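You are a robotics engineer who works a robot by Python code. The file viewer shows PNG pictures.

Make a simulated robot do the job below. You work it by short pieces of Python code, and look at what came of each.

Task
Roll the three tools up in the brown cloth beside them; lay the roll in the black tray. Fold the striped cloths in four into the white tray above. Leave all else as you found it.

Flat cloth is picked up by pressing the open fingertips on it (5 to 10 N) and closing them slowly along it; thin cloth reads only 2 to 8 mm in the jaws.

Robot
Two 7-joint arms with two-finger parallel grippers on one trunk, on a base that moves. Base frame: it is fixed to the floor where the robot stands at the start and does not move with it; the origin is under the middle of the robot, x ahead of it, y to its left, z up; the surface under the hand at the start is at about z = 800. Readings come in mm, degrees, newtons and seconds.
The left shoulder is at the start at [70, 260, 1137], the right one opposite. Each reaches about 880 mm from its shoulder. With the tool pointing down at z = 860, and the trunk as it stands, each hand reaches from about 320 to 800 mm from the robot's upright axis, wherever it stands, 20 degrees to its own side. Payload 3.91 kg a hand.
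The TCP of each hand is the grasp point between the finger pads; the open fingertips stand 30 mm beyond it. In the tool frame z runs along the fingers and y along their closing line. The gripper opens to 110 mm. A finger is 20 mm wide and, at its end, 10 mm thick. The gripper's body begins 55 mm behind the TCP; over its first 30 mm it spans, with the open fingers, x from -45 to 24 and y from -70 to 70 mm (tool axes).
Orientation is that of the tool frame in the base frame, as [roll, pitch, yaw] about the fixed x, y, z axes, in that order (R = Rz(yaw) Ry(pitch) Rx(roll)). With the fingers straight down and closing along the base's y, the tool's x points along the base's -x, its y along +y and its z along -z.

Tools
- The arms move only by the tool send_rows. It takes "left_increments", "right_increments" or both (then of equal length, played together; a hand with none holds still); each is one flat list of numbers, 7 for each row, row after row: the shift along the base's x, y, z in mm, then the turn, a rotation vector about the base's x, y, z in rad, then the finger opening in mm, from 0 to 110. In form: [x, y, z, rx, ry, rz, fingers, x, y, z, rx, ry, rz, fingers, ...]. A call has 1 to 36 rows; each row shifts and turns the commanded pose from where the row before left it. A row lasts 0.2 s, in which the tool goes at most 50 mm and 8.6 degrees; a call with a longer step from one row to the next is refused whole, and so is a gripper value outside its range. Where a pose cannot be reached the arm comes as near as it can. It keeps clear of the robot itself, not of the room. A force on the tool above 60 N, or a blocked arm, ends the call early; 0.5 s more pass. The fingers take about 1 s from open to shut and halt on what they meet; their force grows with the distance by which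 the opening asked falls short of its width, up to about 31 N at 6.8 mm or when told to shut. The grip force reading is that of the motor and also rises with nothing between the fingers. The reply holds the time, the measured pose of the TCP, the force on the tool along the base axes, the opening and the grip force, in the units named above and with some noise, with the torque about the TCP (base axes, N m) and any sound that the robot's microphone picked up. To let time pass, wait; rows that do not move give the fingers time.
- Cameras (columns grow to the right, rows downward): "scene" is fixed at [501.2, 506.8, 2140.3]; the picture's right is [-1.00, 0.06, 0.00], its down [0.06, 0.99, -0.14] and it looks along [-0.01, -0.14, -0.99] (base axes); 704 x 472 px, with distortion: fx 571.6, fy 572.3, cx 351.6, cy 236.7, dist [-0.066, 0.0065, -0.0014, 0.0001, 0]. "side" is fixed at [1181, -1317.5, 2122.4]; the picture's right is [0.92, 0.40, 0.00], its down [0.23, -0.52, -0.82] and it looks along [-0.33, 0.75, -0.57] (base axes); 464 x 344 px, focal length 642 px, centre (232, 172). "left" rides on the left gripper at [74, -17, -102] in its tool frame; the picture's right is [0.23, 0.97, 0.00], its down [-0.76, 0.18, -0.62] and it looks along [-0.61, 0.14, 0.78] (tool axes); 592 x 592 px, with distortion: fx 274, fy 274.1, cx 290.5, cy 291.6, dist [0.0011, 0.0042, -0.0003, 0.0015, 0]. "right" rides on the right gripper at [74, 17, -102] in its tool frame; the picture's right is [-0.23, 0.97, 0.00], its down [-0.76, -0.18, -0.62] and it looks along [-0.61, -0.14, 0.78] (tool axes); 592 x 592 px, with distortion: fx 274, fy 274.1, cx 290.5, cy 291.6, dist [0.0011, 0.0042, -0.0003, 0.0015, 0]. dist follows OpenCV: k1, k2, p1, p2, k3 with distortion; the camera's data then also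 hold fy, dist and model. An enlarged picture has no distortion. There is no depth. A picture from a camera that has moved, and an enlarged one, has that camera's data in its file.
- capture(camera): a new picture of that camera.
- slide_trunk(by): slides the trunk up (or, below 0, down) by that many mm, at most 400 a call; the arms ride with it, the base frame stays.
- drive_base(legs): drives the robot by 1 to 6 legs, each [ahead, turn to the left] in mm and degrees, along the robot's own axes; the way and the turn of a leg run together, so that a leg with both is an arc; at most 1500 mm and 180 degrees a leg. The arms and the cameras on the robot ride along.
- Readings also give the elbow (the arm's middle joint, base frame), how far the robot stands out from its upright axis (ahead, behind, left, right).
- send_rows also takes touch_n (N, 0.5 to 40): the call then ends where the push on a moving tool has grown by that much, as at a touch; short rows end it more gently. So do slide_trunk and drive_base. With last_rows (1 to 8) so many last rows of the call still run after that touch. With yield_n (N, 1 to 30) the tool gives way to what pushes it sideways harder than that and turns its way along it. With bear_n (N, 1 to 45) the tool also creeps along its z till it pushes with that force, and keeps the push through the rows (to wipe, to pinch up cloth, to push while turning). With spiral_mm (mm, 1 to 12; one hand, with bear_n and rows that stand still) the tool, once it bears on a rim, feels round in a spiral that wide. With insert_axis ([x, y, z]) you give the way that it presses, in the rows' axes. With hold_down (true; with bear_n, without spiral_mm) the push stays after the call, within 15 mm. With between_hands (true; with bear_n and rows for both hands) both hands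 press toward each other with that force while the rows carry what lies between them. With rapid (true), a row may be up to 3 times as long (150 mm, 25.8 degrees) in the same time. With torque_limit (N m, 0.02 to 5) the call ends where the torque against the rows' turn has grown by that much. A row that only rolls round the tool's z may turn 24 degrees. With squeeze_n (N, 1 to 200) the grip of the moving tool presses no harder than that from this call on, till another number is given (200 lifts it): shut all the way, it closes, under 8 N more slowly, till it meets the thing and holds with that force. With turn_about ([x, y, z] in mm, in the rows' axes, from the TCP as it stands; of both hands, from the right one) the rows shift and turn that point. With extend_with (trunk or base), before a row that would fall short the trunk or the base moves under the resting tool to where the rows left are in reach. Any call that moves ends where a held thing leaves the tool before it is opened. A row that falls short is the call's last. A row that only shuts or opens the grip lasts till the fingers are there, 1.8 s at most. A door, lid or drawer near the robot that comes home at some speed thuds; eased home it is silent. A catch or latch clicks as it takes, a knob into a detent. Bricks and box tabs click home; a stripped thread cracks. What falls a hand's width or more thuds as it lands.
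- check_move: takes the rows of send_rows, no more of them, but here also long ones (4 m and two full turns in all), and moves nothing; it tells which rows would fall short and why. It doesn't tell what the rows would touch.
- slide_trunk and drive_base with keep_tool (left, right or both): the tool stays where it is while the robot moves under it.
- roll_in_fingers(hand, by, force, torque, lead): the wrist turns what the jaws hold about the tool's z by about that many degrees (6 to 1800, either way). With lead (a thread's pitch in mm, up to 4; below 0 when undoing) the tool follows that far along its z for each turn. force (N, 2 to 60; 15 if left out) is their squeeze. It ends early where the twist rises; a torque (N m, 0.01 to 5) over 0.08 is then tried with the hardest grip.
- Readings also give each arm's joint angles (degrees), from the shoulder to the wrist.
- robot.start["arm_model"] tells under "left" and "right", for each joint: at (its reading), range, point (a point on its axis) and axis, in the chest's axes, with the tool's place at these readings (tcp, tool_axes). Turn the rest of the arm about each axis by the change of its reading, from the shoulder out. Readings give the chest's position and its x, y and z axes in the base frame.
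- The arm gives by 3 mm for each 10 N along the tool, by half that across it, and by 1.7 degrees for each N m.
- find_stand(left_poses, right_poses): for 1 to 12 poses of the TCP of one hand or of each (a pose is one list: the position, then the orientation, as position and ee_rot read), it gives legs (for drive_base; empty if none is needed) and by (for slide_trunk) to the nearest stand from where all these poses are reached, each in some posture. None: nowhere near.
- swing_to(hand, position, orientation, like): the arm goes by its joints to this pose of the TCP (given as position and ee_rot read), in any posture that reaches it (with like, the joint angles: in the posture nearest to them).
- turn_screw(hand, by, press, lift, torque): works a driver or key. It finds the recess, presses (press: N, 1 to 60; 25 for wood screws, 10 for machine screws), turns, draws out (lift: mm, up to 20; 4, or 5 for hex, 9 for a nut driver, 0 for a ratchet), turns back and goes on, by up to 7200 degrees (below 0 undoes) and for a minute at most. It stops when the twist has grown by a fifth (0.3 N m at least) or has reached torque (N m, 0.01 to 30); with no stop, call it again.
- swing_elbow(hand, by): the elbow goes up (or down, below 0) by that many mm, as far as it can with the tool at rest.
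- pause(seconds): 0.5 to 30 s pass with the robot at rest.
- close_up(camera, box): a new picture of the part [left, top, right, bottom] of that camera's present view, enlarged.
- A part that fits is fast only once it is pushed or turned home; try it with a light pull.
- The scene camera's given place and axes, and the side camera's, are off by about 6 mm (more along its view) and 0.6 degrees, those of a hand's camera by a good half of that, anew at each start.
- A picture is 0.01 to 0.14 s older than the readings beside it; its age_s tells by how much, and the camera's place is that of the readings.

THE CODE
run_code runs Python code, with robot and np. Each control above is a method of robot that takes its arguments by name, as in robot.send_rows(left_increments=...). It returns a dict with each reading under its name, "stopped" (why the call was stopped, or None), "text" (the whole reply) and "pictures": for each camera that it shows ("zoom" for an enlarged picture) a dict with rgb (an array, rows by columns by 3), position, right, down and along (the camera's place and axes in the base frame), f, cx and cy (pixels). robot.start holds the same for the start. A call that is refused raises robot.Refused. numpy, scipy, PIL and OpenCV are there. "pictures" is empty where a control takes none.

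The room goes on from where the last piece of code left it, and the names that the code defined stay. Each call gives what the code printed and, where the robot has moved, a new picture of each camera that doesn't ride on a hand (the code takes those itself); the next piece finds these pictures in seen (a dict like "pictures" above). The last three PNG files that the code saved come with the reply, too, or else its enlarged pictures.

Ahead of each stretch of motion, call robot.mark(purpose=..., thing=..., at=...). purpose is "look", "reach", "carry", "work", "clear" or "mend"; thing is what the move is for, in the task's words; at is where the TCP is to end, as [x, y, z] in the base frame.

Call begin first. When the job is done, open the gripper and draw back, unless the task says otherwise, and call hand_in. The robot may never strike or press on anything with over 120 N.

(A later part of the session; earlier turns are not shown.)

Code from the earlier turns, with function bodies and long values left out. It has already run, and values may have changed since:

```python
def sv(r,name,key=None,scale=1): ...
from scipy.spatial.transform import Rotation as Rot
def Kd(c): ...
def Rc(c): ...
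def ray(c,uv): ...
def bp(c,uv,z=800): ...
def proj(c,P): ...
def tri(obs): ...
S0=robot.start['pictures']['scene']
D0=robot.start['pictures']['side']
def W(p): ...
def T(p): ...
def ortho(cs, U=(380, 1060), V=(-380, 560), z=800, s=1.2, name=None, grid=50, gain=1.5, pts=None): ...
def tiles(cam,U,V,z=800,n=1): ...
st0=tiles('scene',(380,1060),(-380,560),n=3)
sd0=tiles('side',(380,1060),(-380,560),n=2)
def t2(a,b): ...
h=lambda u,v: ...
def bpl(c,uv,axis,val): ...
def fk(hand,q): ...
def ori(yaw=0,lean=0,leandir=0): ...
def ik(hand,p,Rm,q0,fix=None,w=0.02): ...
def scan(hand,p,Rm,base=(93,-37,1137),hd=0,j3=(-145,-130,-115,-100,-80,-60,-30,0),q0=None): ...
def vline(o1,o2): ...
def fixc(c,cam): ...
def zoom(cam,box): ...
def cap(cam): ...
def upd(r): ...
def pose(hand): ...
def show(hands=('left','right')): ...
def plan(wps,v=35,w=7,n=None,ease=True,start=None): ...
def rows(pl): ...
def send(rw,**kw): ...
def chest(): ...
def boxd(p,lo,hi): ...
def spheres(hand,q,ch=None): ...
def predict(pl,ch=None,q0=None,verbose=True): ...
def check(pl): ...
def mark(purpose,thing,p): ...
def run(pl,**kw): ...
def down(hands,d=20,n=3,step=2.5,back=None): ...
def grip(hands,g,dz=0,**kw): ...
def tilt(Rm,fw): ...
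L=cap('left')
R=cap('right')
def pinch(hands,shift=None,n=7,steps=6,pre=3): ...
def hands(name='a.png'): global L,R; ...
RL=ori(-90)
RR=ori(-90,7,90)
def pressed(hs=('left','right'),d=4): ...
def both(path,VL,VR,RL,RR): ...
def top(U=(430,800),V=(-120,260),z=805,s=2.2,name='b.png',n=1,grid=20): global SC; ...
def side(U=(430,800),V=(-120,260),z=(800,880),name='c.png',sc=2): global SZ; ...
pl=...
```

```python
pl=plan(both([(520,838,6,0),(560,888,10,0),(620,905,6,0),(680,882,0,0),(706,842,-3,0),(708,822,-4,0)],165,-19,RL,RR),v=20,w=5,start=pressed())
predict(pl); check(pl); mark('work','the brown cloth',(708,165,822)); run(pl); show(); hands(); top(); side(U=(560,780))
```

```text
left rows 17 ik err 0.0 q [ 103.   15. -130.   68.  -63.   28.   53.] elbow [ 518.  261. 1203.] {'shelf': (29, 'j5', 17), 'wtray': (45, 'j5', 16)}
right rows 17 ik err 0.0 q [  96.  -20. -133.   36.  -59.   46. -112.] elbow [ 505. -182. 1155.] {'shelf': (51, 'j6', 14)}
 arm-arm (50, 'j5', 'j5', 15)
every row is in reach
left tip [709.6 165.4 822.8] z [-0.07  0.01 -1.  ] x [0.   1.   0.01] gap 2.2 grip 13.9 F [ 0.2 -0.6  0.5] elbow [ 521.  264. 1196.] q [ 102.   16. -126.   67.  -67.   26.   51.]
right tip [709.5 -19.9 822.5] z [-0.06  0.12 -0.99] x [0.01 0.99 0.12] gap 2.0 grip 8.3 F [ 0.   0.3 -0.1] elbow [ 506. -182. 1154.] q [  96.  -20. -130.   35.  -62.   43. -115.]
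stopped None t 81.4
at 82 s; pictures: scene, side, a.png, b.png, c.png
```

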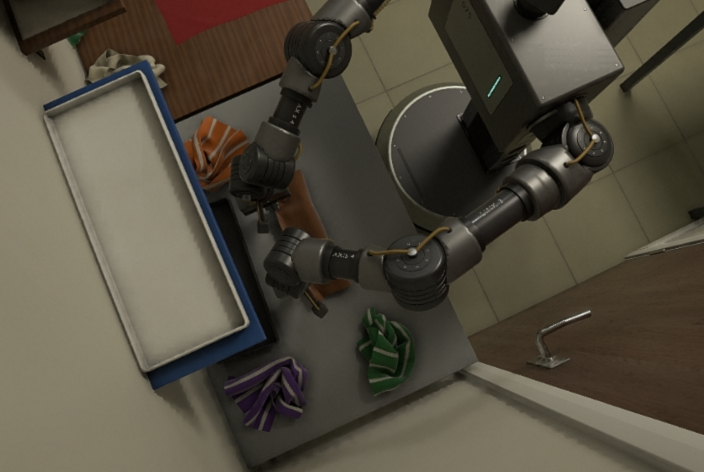

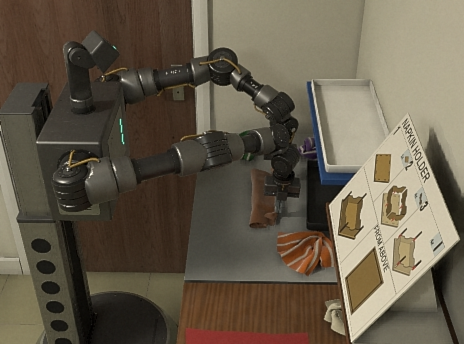

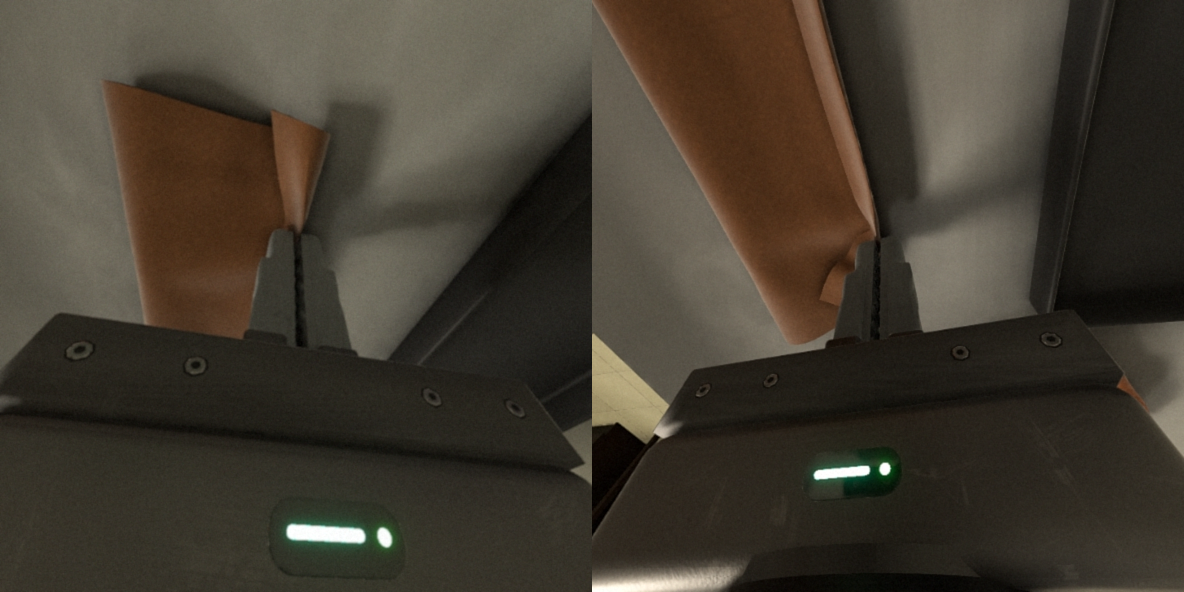

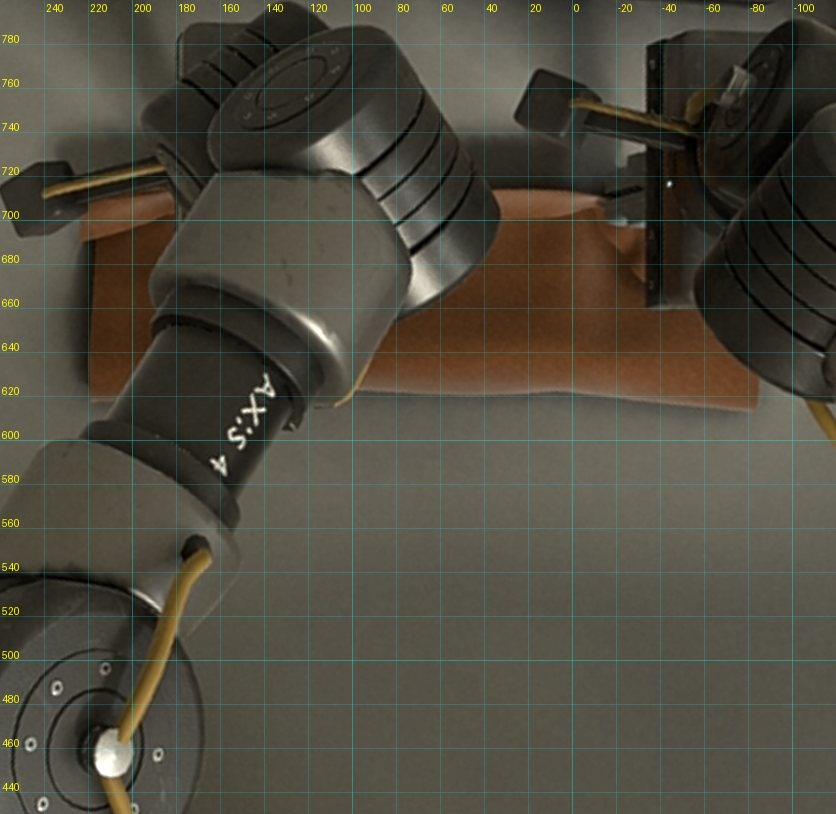

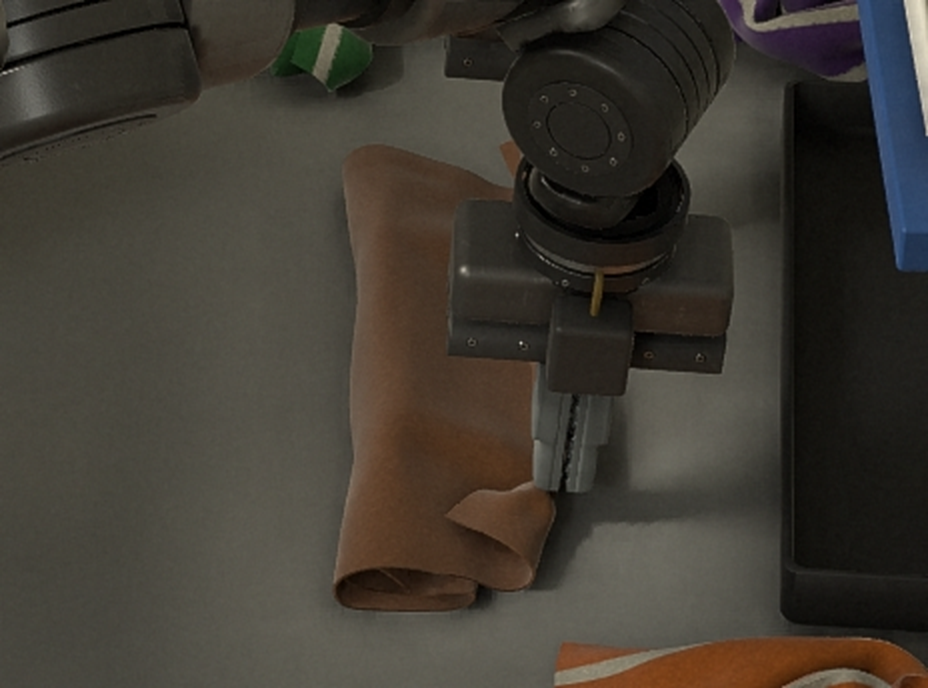

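```python
run(plan(both([(707,807,-3,0)],165,-19,RL,RR),v=10))
mark('clear','the brown cloth',(735,165,830))
grip(['left','right'],26)
pl=plan(both([(722,806,1,26),(738,812,5,26),(738,835,6,26)],165,-19,RL,RR),v=10); predict(pl); run(pl); show(); hands(); top(); side(U=(560,780))
```

```text
left rows 7 ik err 0.0 q [ 103.   19. -123.   72.  -62.   16.   54.] elbow [ 514.  285. 1205.] {'shelf': (32, 'j5', 1), 'wtray': (50, 'j5', 7)}
right rows 7 ik err 0.0 q [  98.  -16. -123.   43.  -60.   28. -112.] elbow [ 515. -204. 1170.] {'shelf': (51, 'j5', 5)}
 arm-arm (51, 'wrist', 'cam', 0)
left tip [737.8 164.8 835.3] z [ 0.11 -0.   -0.99] x [-0.01  1.   -0.01] gap 26.4 grip 0.0 F [0.5 0.  0.1] elbow [ 514.  287. 1203.] q [ 103.   19. -122.   72.  -63.   15.   54.]
right tip [738.5 -19.1 835.7] z [ 0.1   0.12 -0.99] x [-0.01  0.99  0.12] gap 26.0 grip 0.0 F [ 0.3  0.5 -0.1] elbow [ 514. -201. 1170.] q [  98.  -16. -124.   42.  -60.   29. -112.]
stopped None t 89.8
at 90 s; pictures: scene, side, a.png, b.png, c.png
```

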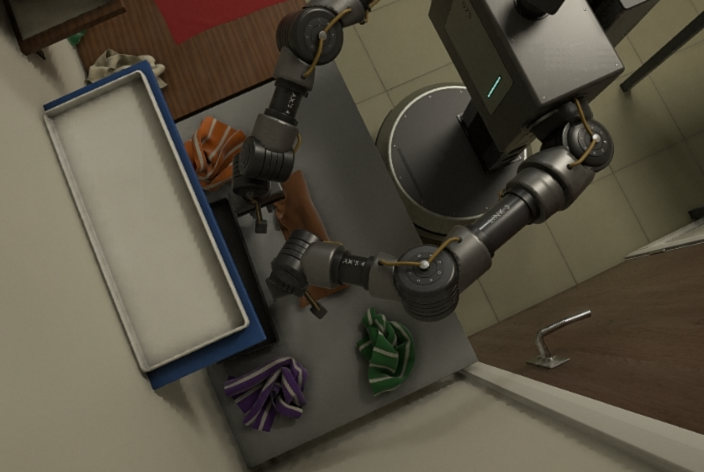

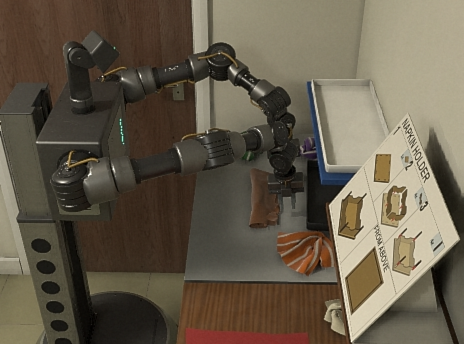

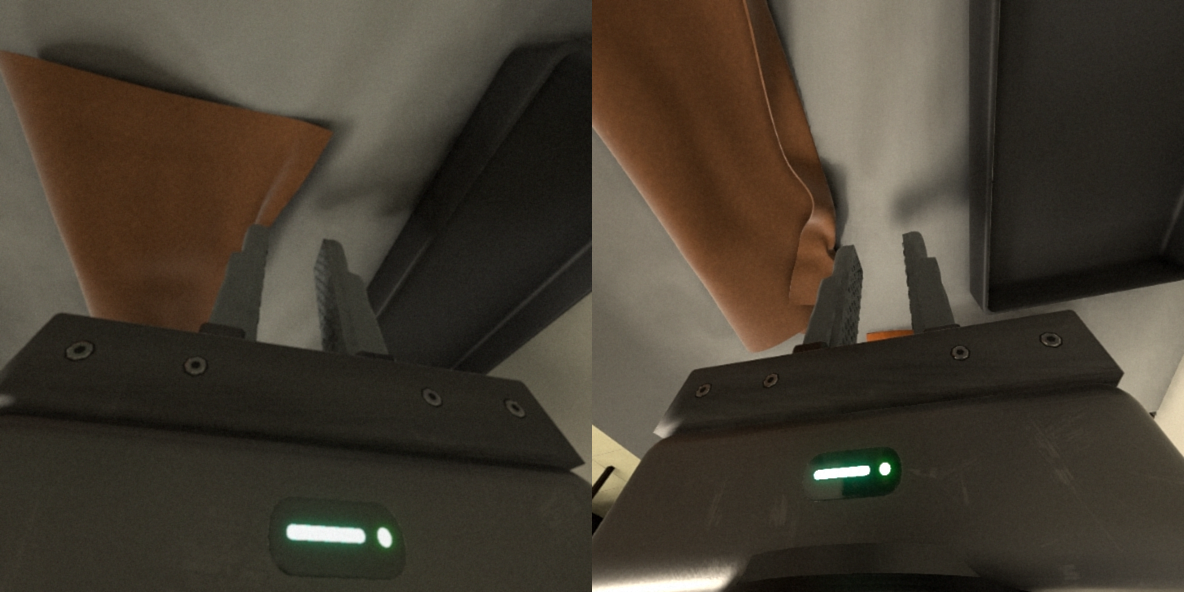

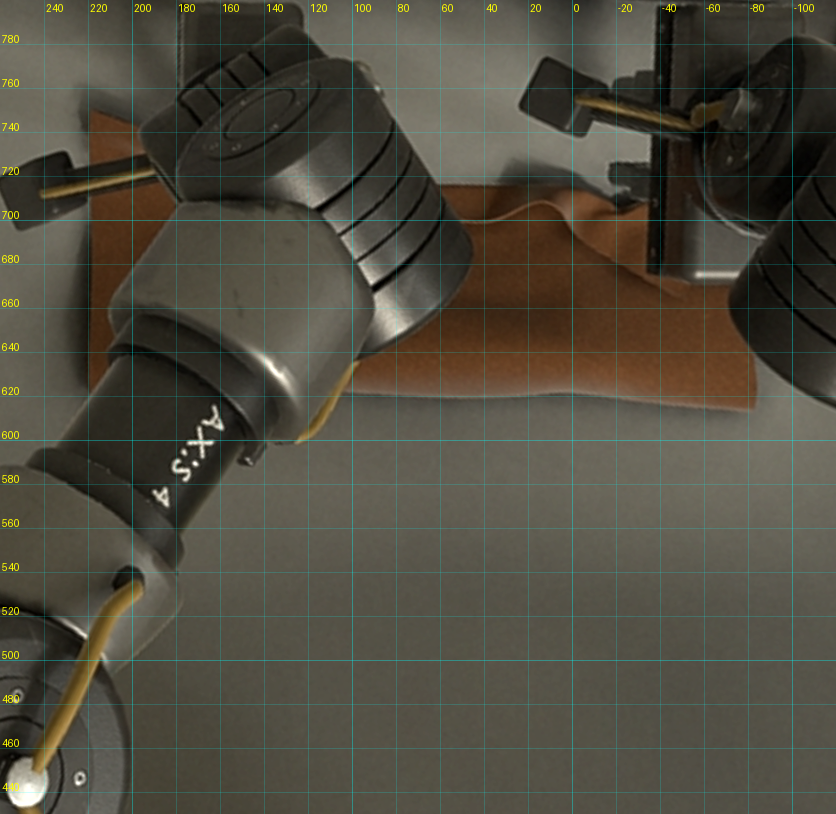

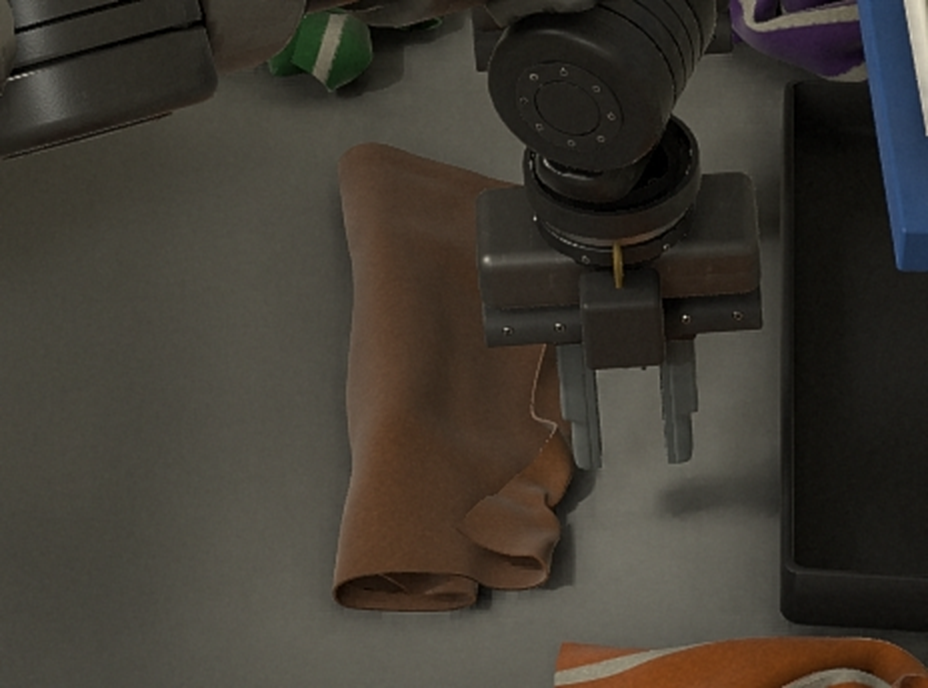

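```python
ortho([fixc(c,'scene') for c in [S0]+st0],U=(680,880),V=(-330,-80),s=4,z=805,name='a.png',grid=20,gain=1.4);
ortho([fixc(c,'side') for c in [D0]+sd0],U=(680,900),V=(-330,-60),s=4,z=805,name='b.png',grid=20,gain=1.4);
side(U=(690,880),V=(-320,-90),z=(800,850))
```

```text
at 90 s; pictures: a.png, b.png, c.png
```

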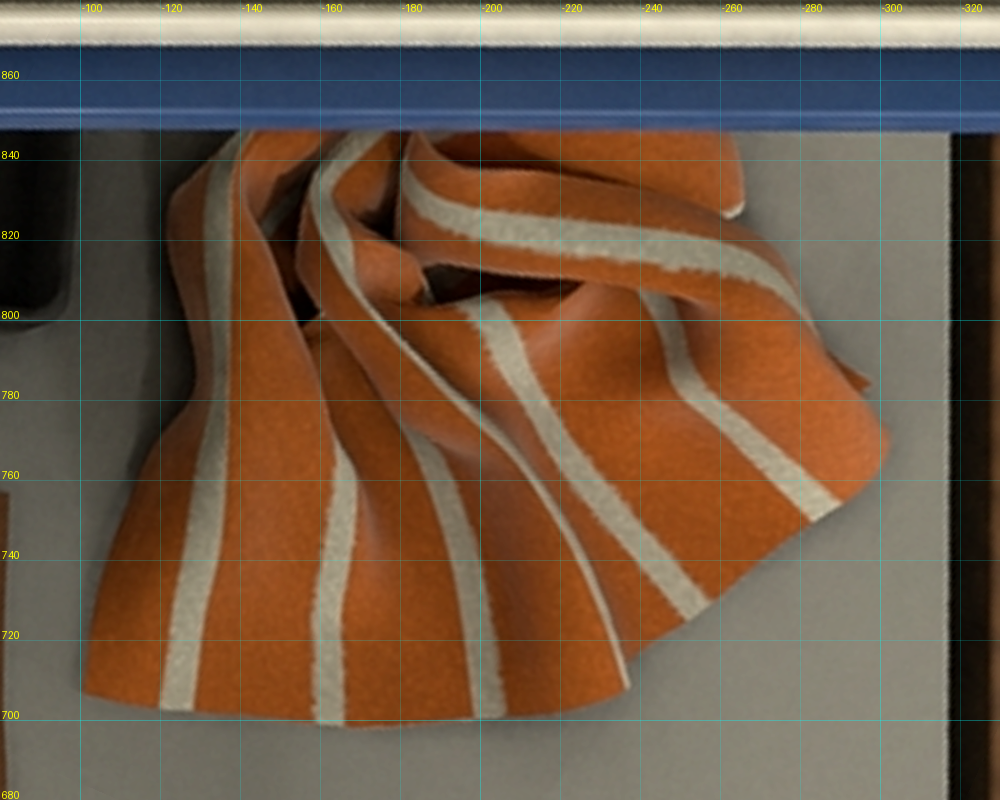

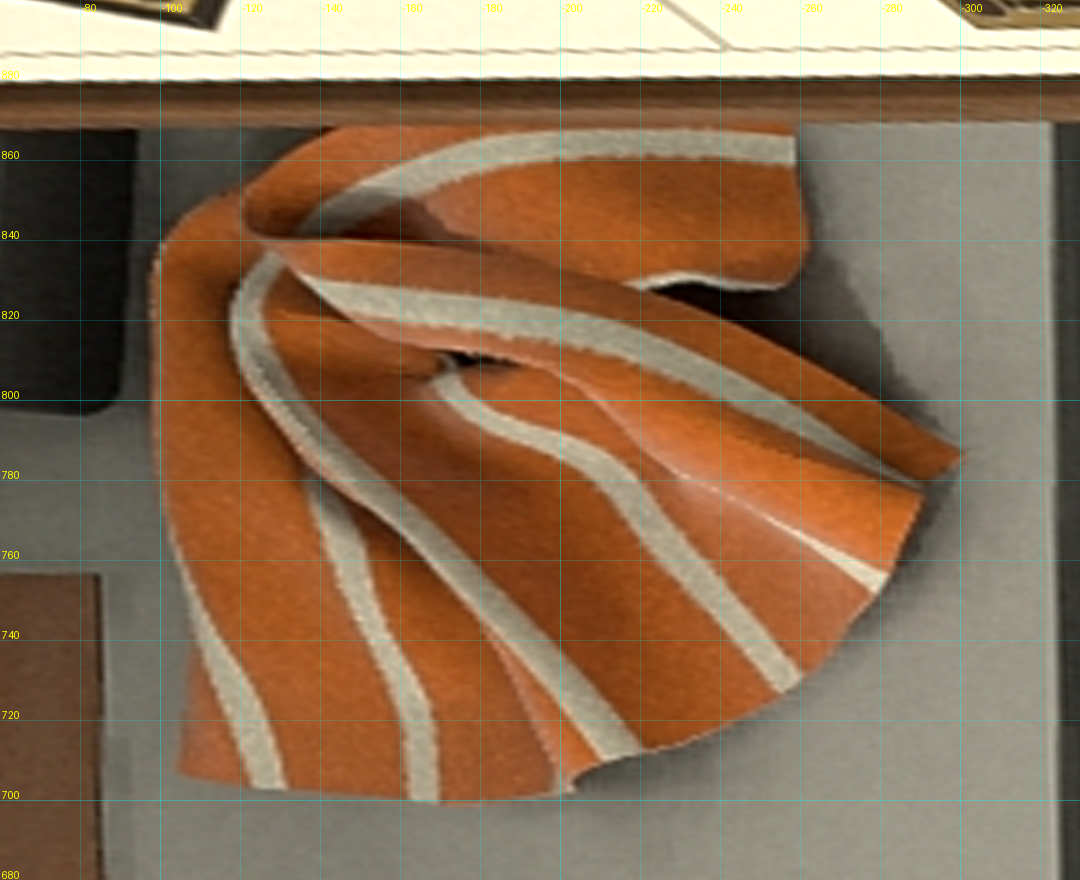

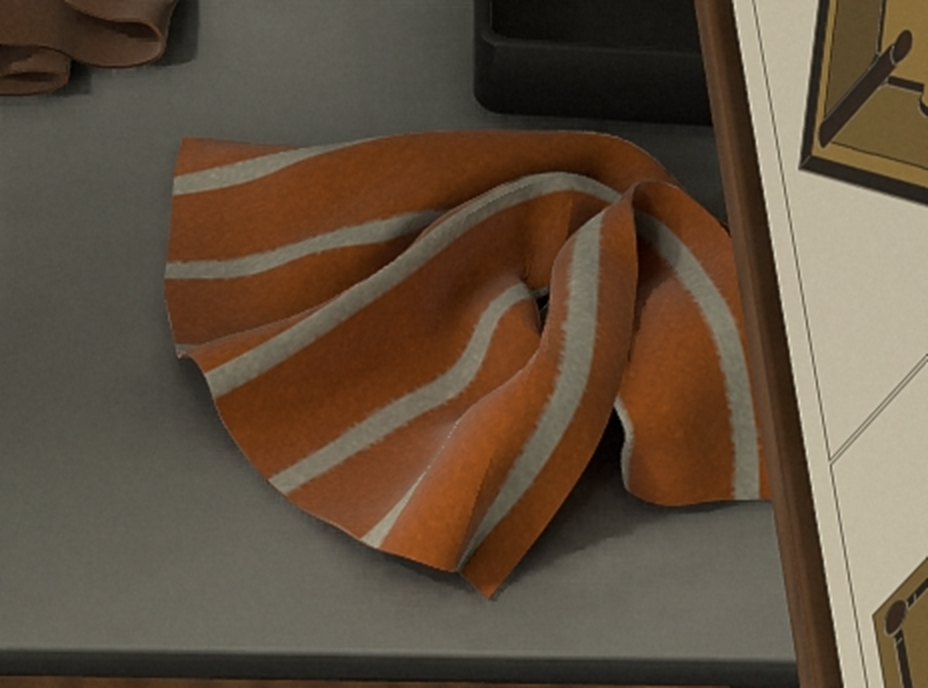

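```python
pl=plan({'left':[((725,150,860),None,50),((660,85,865),ori(-90),76),((647,72,845),None,76)],
         'right':[((730,-50,870),None,30),((715,-220,900),ori(-100,8,0),30),((715,-270,895),ori(-110,8,0),30)]})
predict(pl); check(pl); mark('reach','the roll',(647,72,804)); run(pl); show(); hands()
ortho([L],U=(580,780),V=(-100,240),s=3,z=812,name='b.png',grid=20,gain=1.5);
side(U=(560,780))
```

```text
left rows 10 ik err 0.0 q [ 104.   15. -115.   89.  -68.   14.   73.] elbow [ 518.  258. 1216.] {'shelf': (39, 'j5', 1), 'wtray': (51, 'j5', 1)}
right rows 10 ik err 0.0 q [ 109.   20. -117.   84.  -68.   13.  -95.] elbow [ 512. -436. 1243.] {'shelf': (45, 'j6', 2)}
 arm-arm (54, 'wrist', 'cam', 0)
every row is in reach
left tip [646.7  71.7 844.4] z [-0.    0.01 -1.  ] x [0.   1.   0.01] gap 75.8 grip 0.1 F [ 0.2 -0.2  0.2] elbow [ 519.  256. 1216.] q [ 104.   15. -116.   89.  -68.   14.   73.]
right tip [ 714.4 -270.6  894.7] z [ 0.14  0.01 -0.99] x [0.34 0.94 0.05] gap 30.0 grip 0.1 F [0.5 0.4 0.2] elbow [ 512. -440. 1239.] q [ 108.   21. -115.   84.  -69.   12.  -96.]
stopped None t 92.3
at 92 s; pictures: scene, side, a.png, b.png, c.png
```

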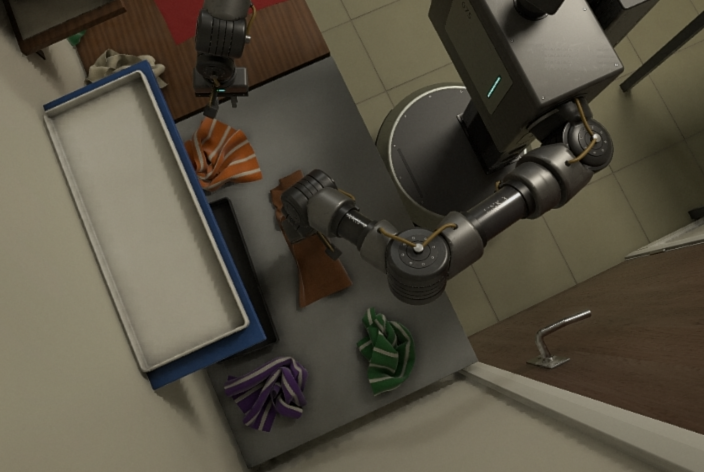

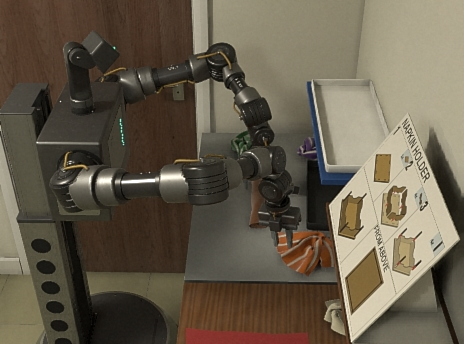

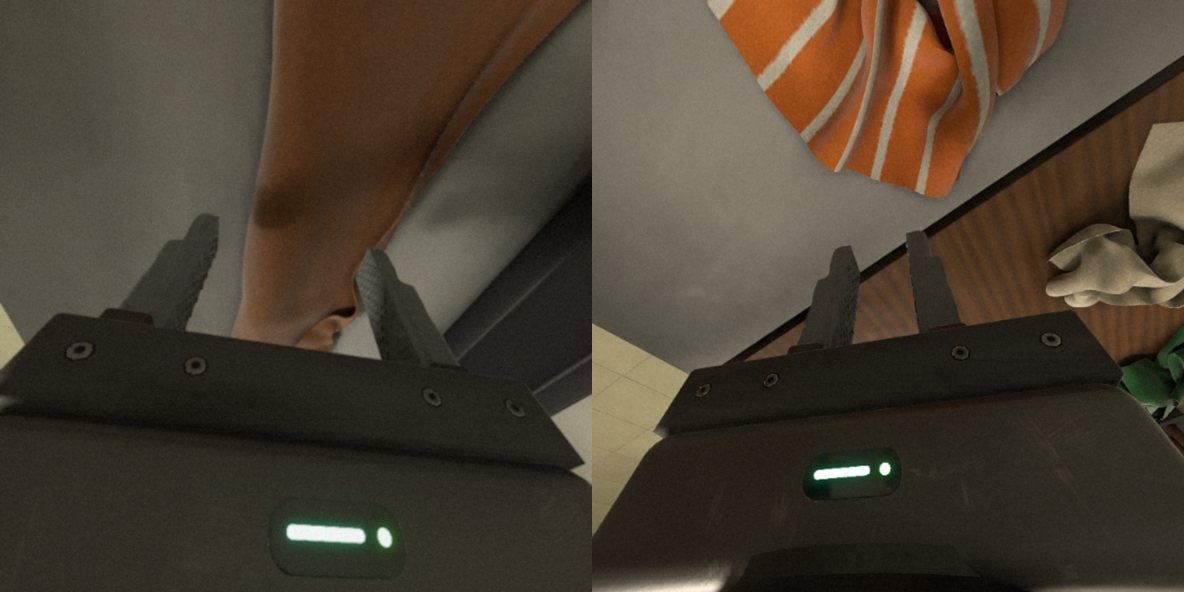

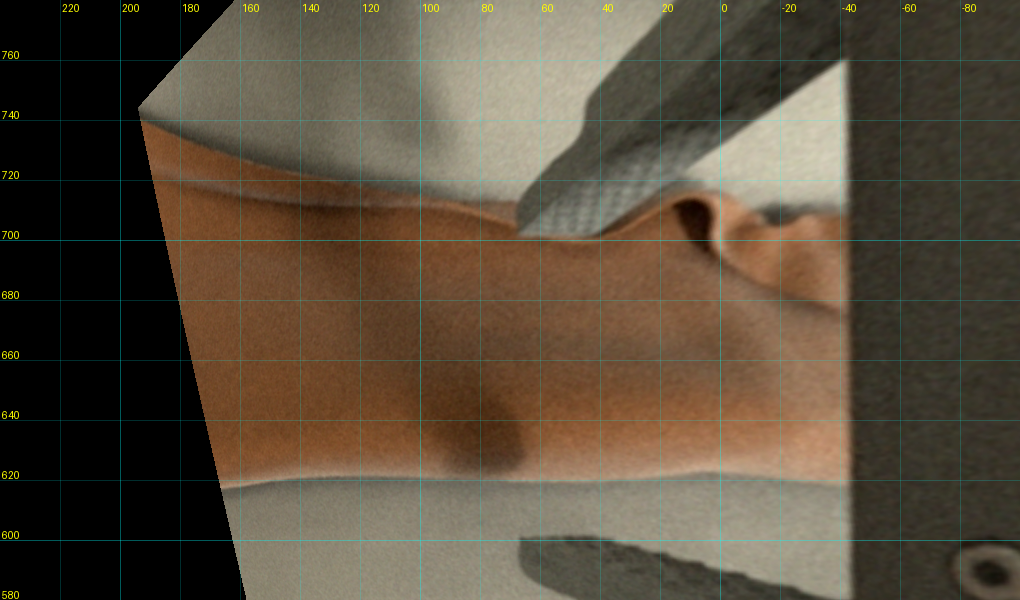

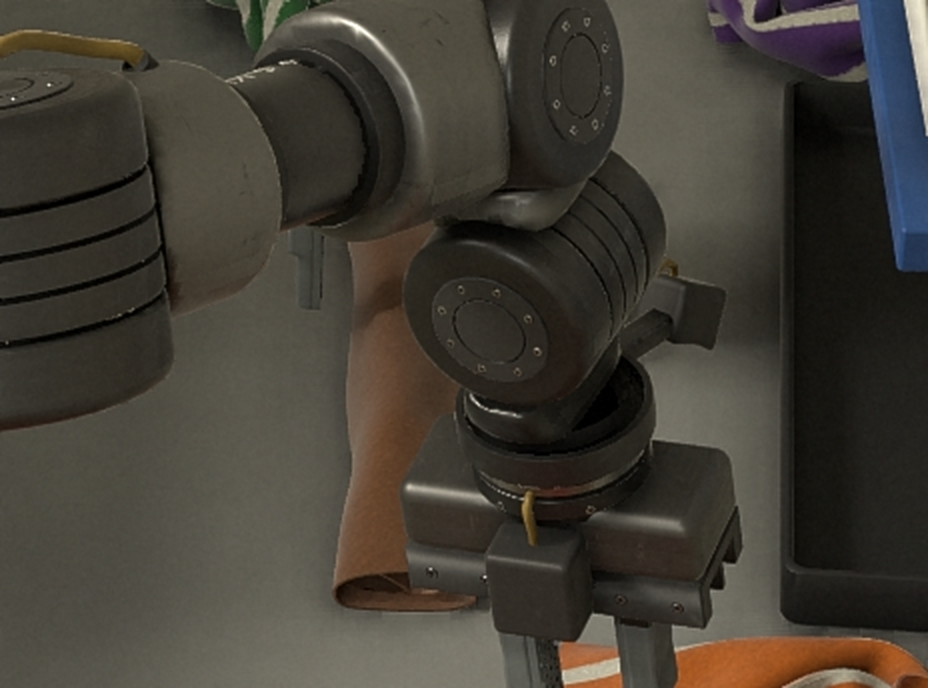

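```python
run(plan({'left':[((647,72,812),None,74)]},v=15))
down(['left'],d=8,n=3,step=2); show(['left'])
r=send({'left_increments':[[0,0,0,0,0,0,g] for g in (60,48,36,24,0)]},squeeze_n=200); show(['left']); hands(); top()
```

```text
left tip [647.5  72.6 803.6] z [-0.    0.01 -1.  ] x [0.   1.   0.01] gap 75.8 grip 0.0 F [ 0.1 -0.1  0.1] elbow [ 524.  253. 1189.] q [ 100.   14. -118.   87.  -66.   11.   72.]
stopped None t 94.7
left tip [647.   73.2 804.2] z [-0.    0.01 -1.  ] x [0.   1.   0.01] gap 32.4 grip 27.7 F [ 0.5 -0.4  1.2] elbow [ 523.  254. 1190.] q [ 100.   14. -118.   88.  -66.   11.   72.]
stopped None t 97.2
at 98 s; pictures: scene, side, a.png, b.png
```

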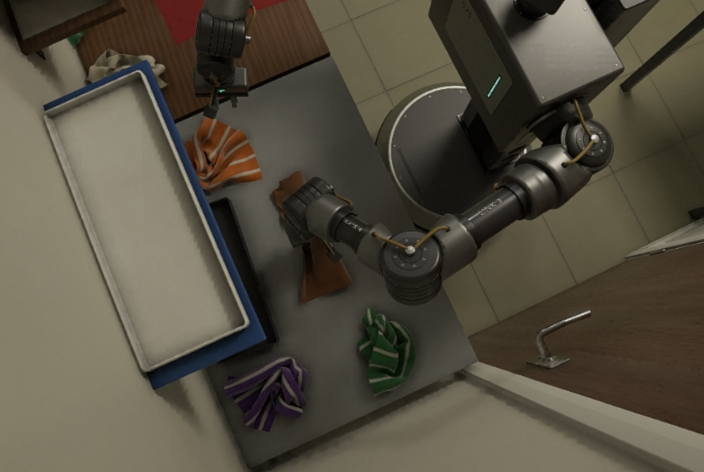

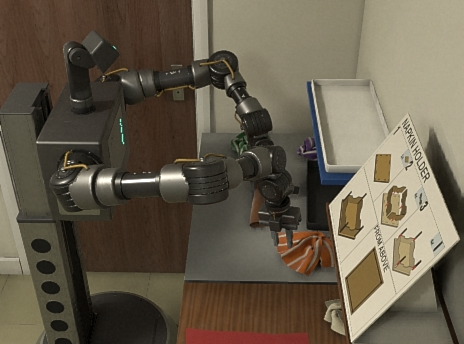

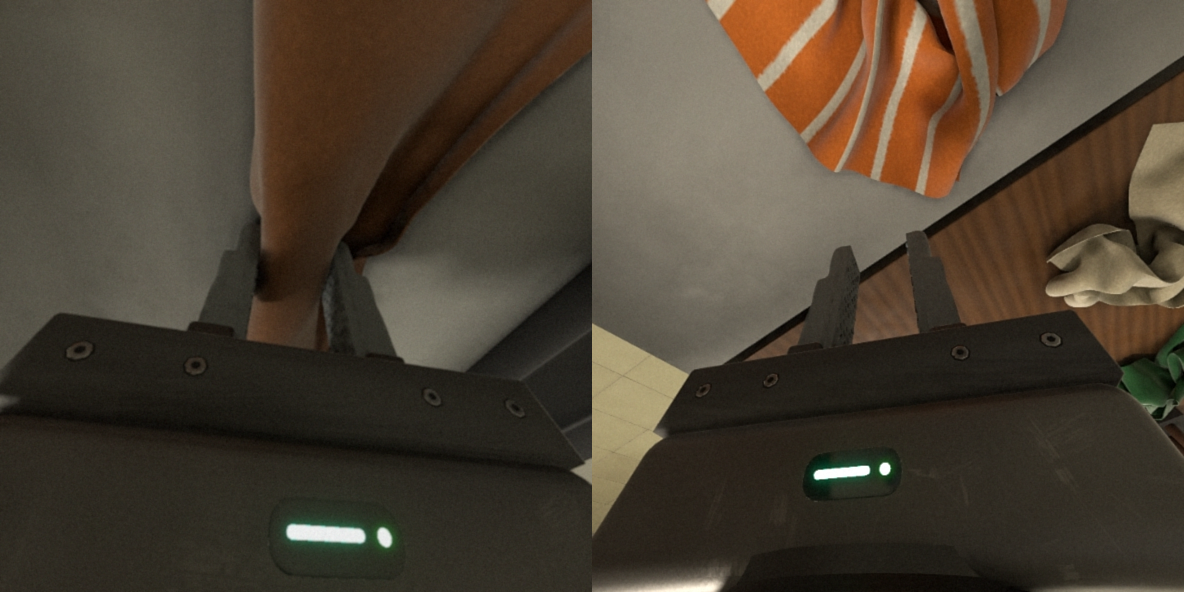

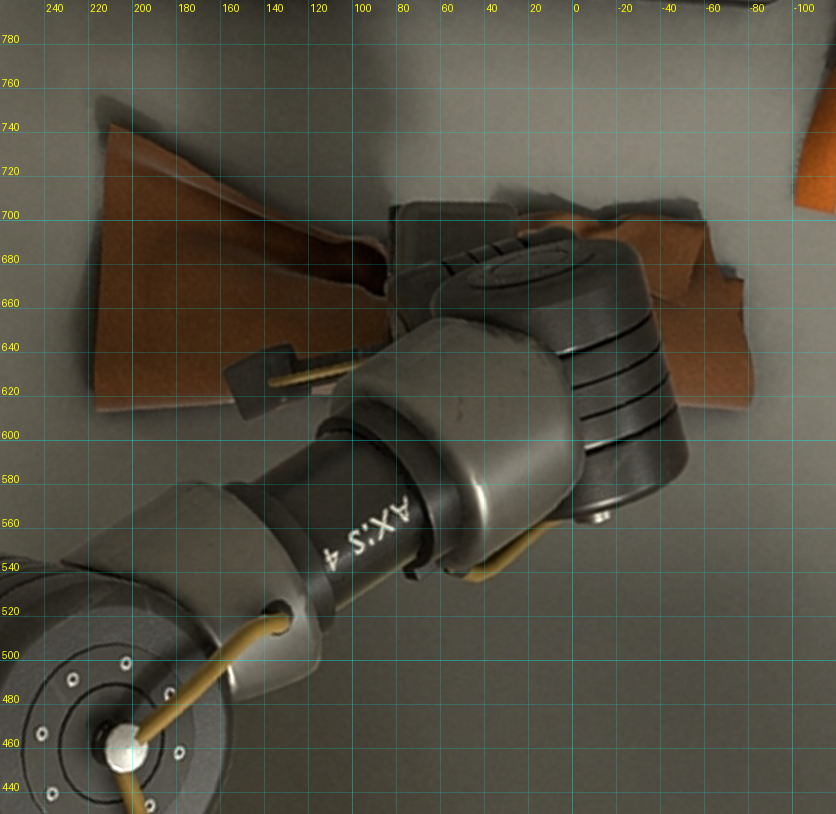

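```python
pl=plan({'left':[((652,73,845),None,0),((700,78,885),tilt(ori(-91),14),0),((745,82,885),tilt(ori(-93),26),0)]},v=20,w=5)
predict(pl); mark('carry','the roll',(900,85,815)); run(pl); show(['left']); hands(); top(U=(600,860),z=885,s=2.6); side(U=(640,860),z=(820,920))
```

```text
left rows 9 ik err 0.0 q [ 107.   17. -118.   92.  -60.   -9.   70.] elbow [ 510.  274. 1235.] {}
left tip [745.8  81.8 885. ] z [ 0.44  0.   -0.9 ] x [0.05 1.   0.03] gap 32.0 grip 27.4 F [-0.2 -0.3 -0.7] elbow [ 510.  275. 1234.] q [ 107.   18. -117.   92.  -60.   -9.   70.]
stopped None t 100.1
at 101 s; pictures: scene, side, a.png, b.png, c.png
```

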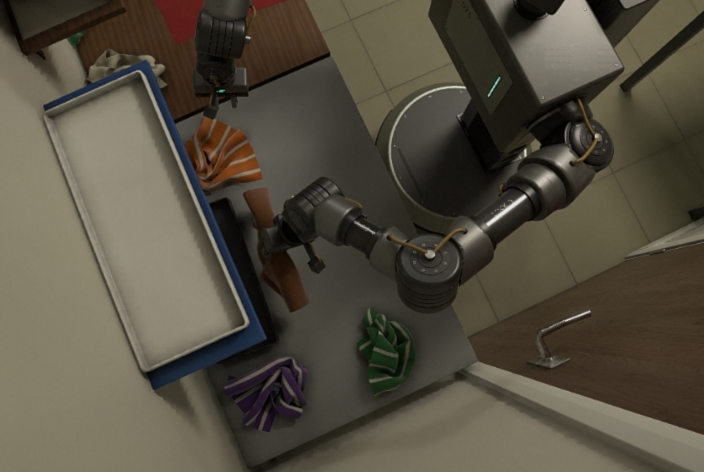

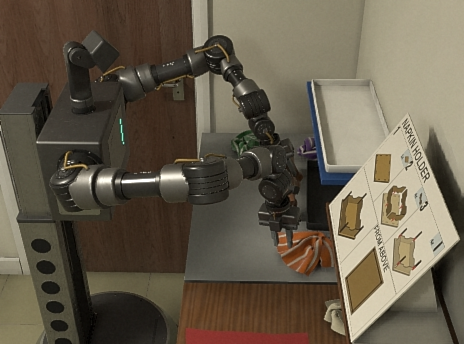

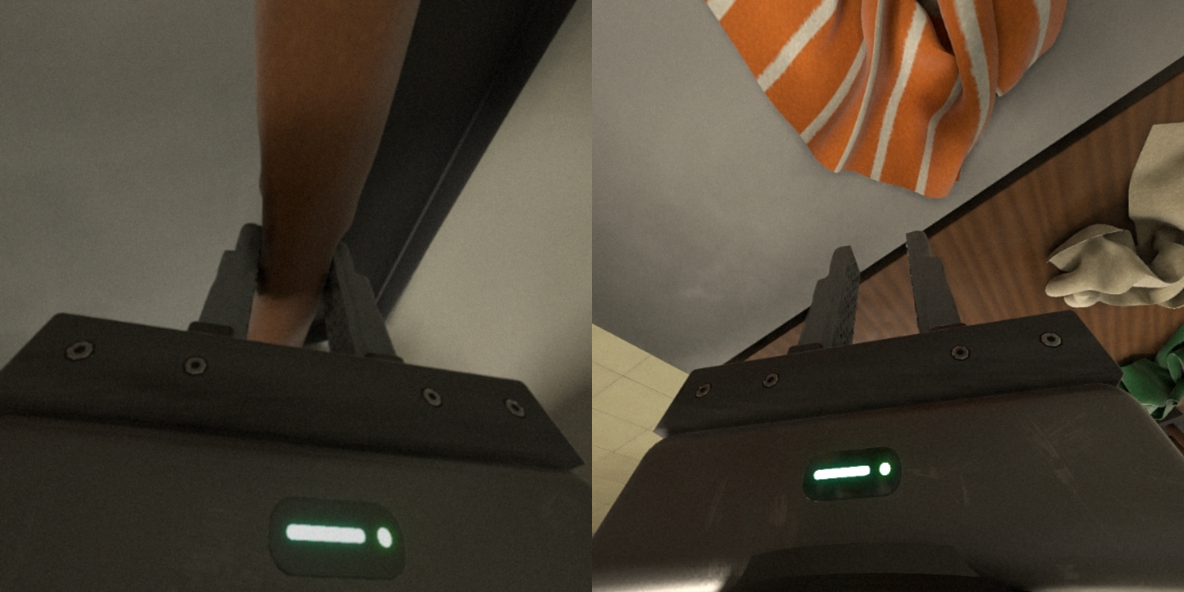

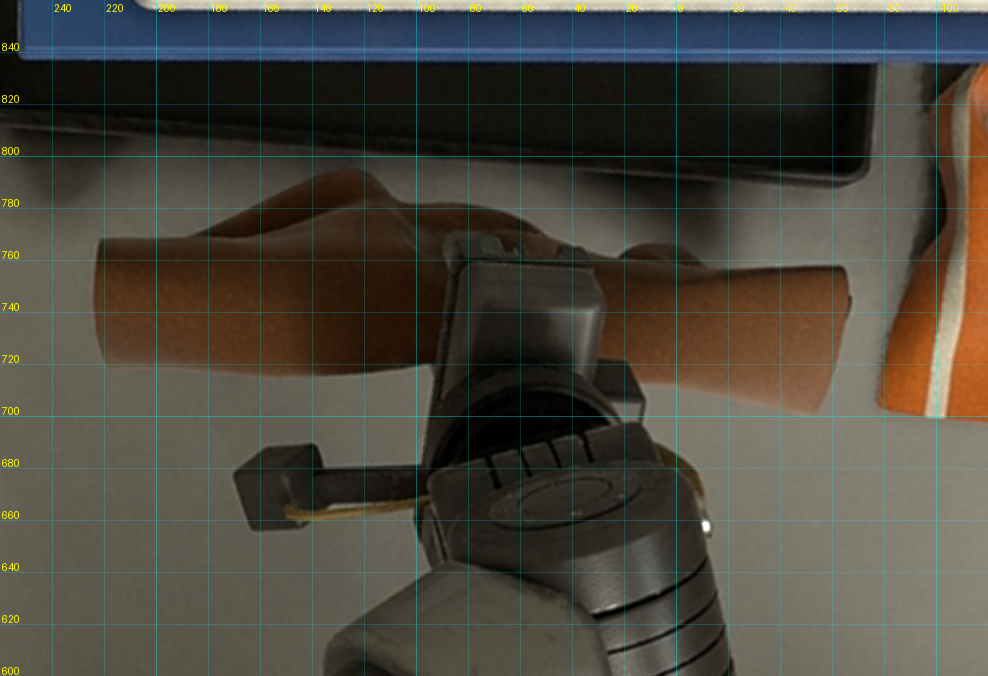

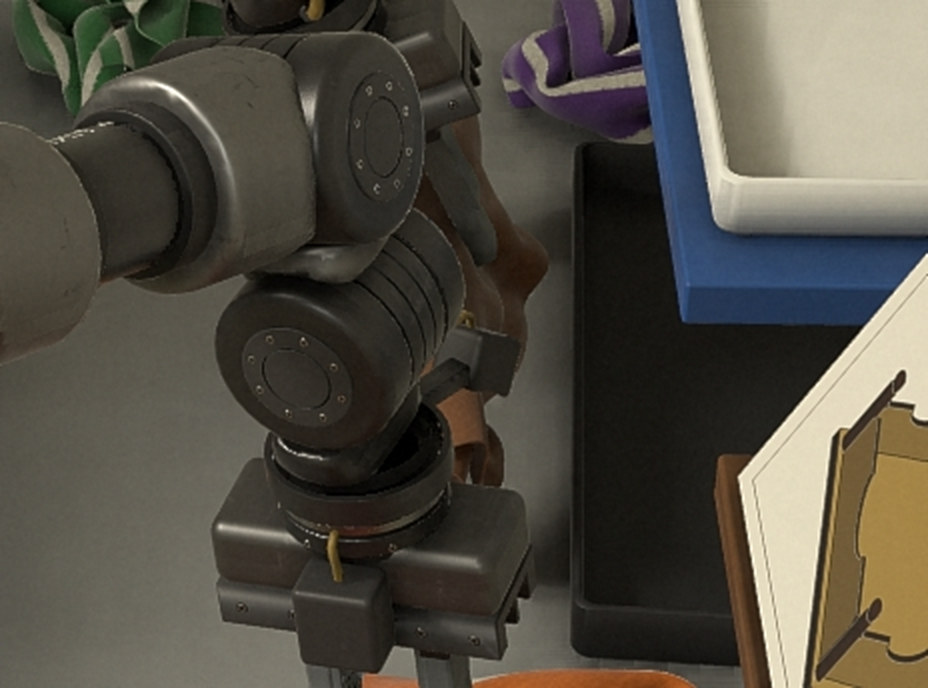

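```python
ortho([fixc(c,'scene') for c in [S0]+st0],U=(770,1010),V=(-120,300),s=2.6,z=835,name='a.png',grid=20,gain=2.6);
ortho([cap('side')]+tiles('side',(770,1010),(-120,300),z=835),U=(770,1010),V=(-120,300),s=2.6,z=835,name='b.png',grid=20,gain=2.6);
ortho([L],U=(770,1010),V=(-120,300),s=2.6,z=835,name='c.png',grid=20,gain=2.6);
```

```text
at 101 s; pictures: a.png, b.png, c.png
```

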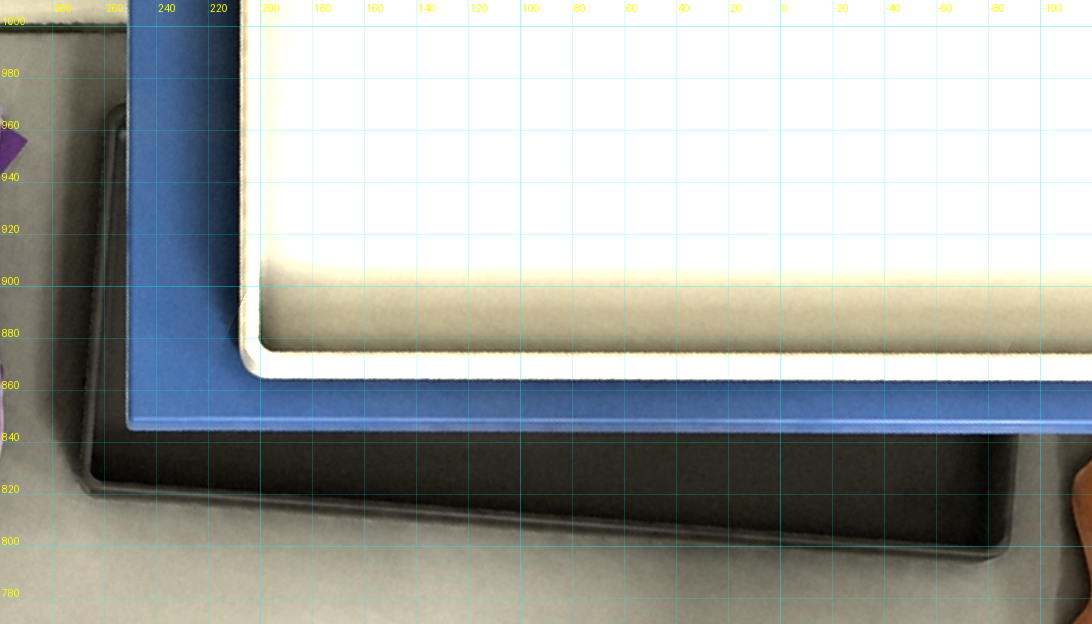

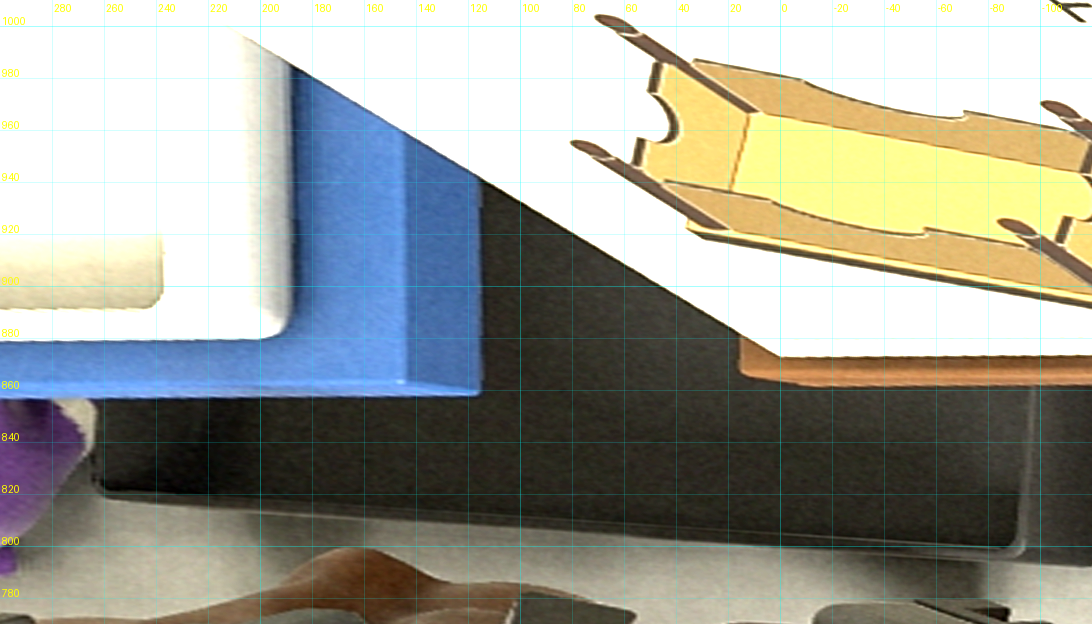

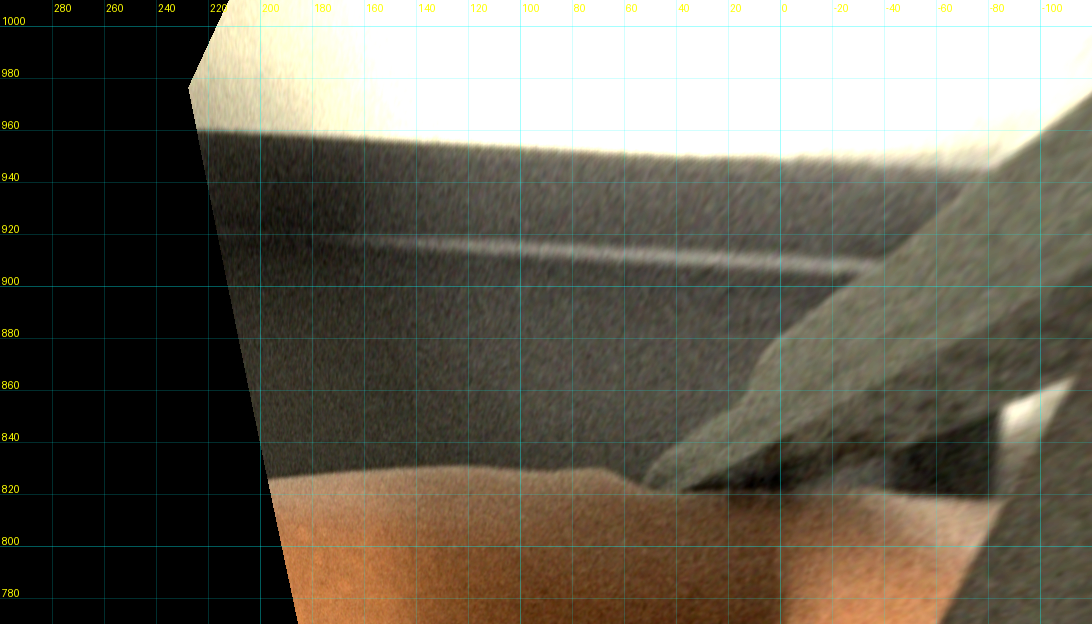

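```python
Rt=Rot.from_euler('z',-4,degrees=True).as_matrix()@tilt(ori(-90),34)
pl=plan({'left':[((800,86,870),Rot.from_euler('z',-4,degrees=True).as_matrix()@tilt(ori(-90),31),0),((858,89,864),Rt,0),((885,88,842),None,0),((903,87,827),None,0)]},v=16,w=5)
predict(pl); check(pl); run(pl); show(['left']); hands(); side(U=(760,960),z=(800,900))
```

```text
left rows 13 ik err 0.0 q [  93.    5. -124.   45.  -41.    2.   46.] elbow [ 534.  195. 1141.] {'shelf': (16, 'j5', 11), 'wtray': (38, 'j5', 10)}
every row is in reach
left tip [902.3  86.4 826.8] z [ 0.56 -0.04 -0.83] x [ 0.07  1.   -0.  ] gap 31.8 grip 26.7 F [ 0.  -0.2 -0.7] elbow [ 534.  196. 1140.] q [  93.    5. -123.   45.  -42.    1.   45.]
stopped None t 103.6
at 104 s; pictures: scene, side, a.png, c.png
```

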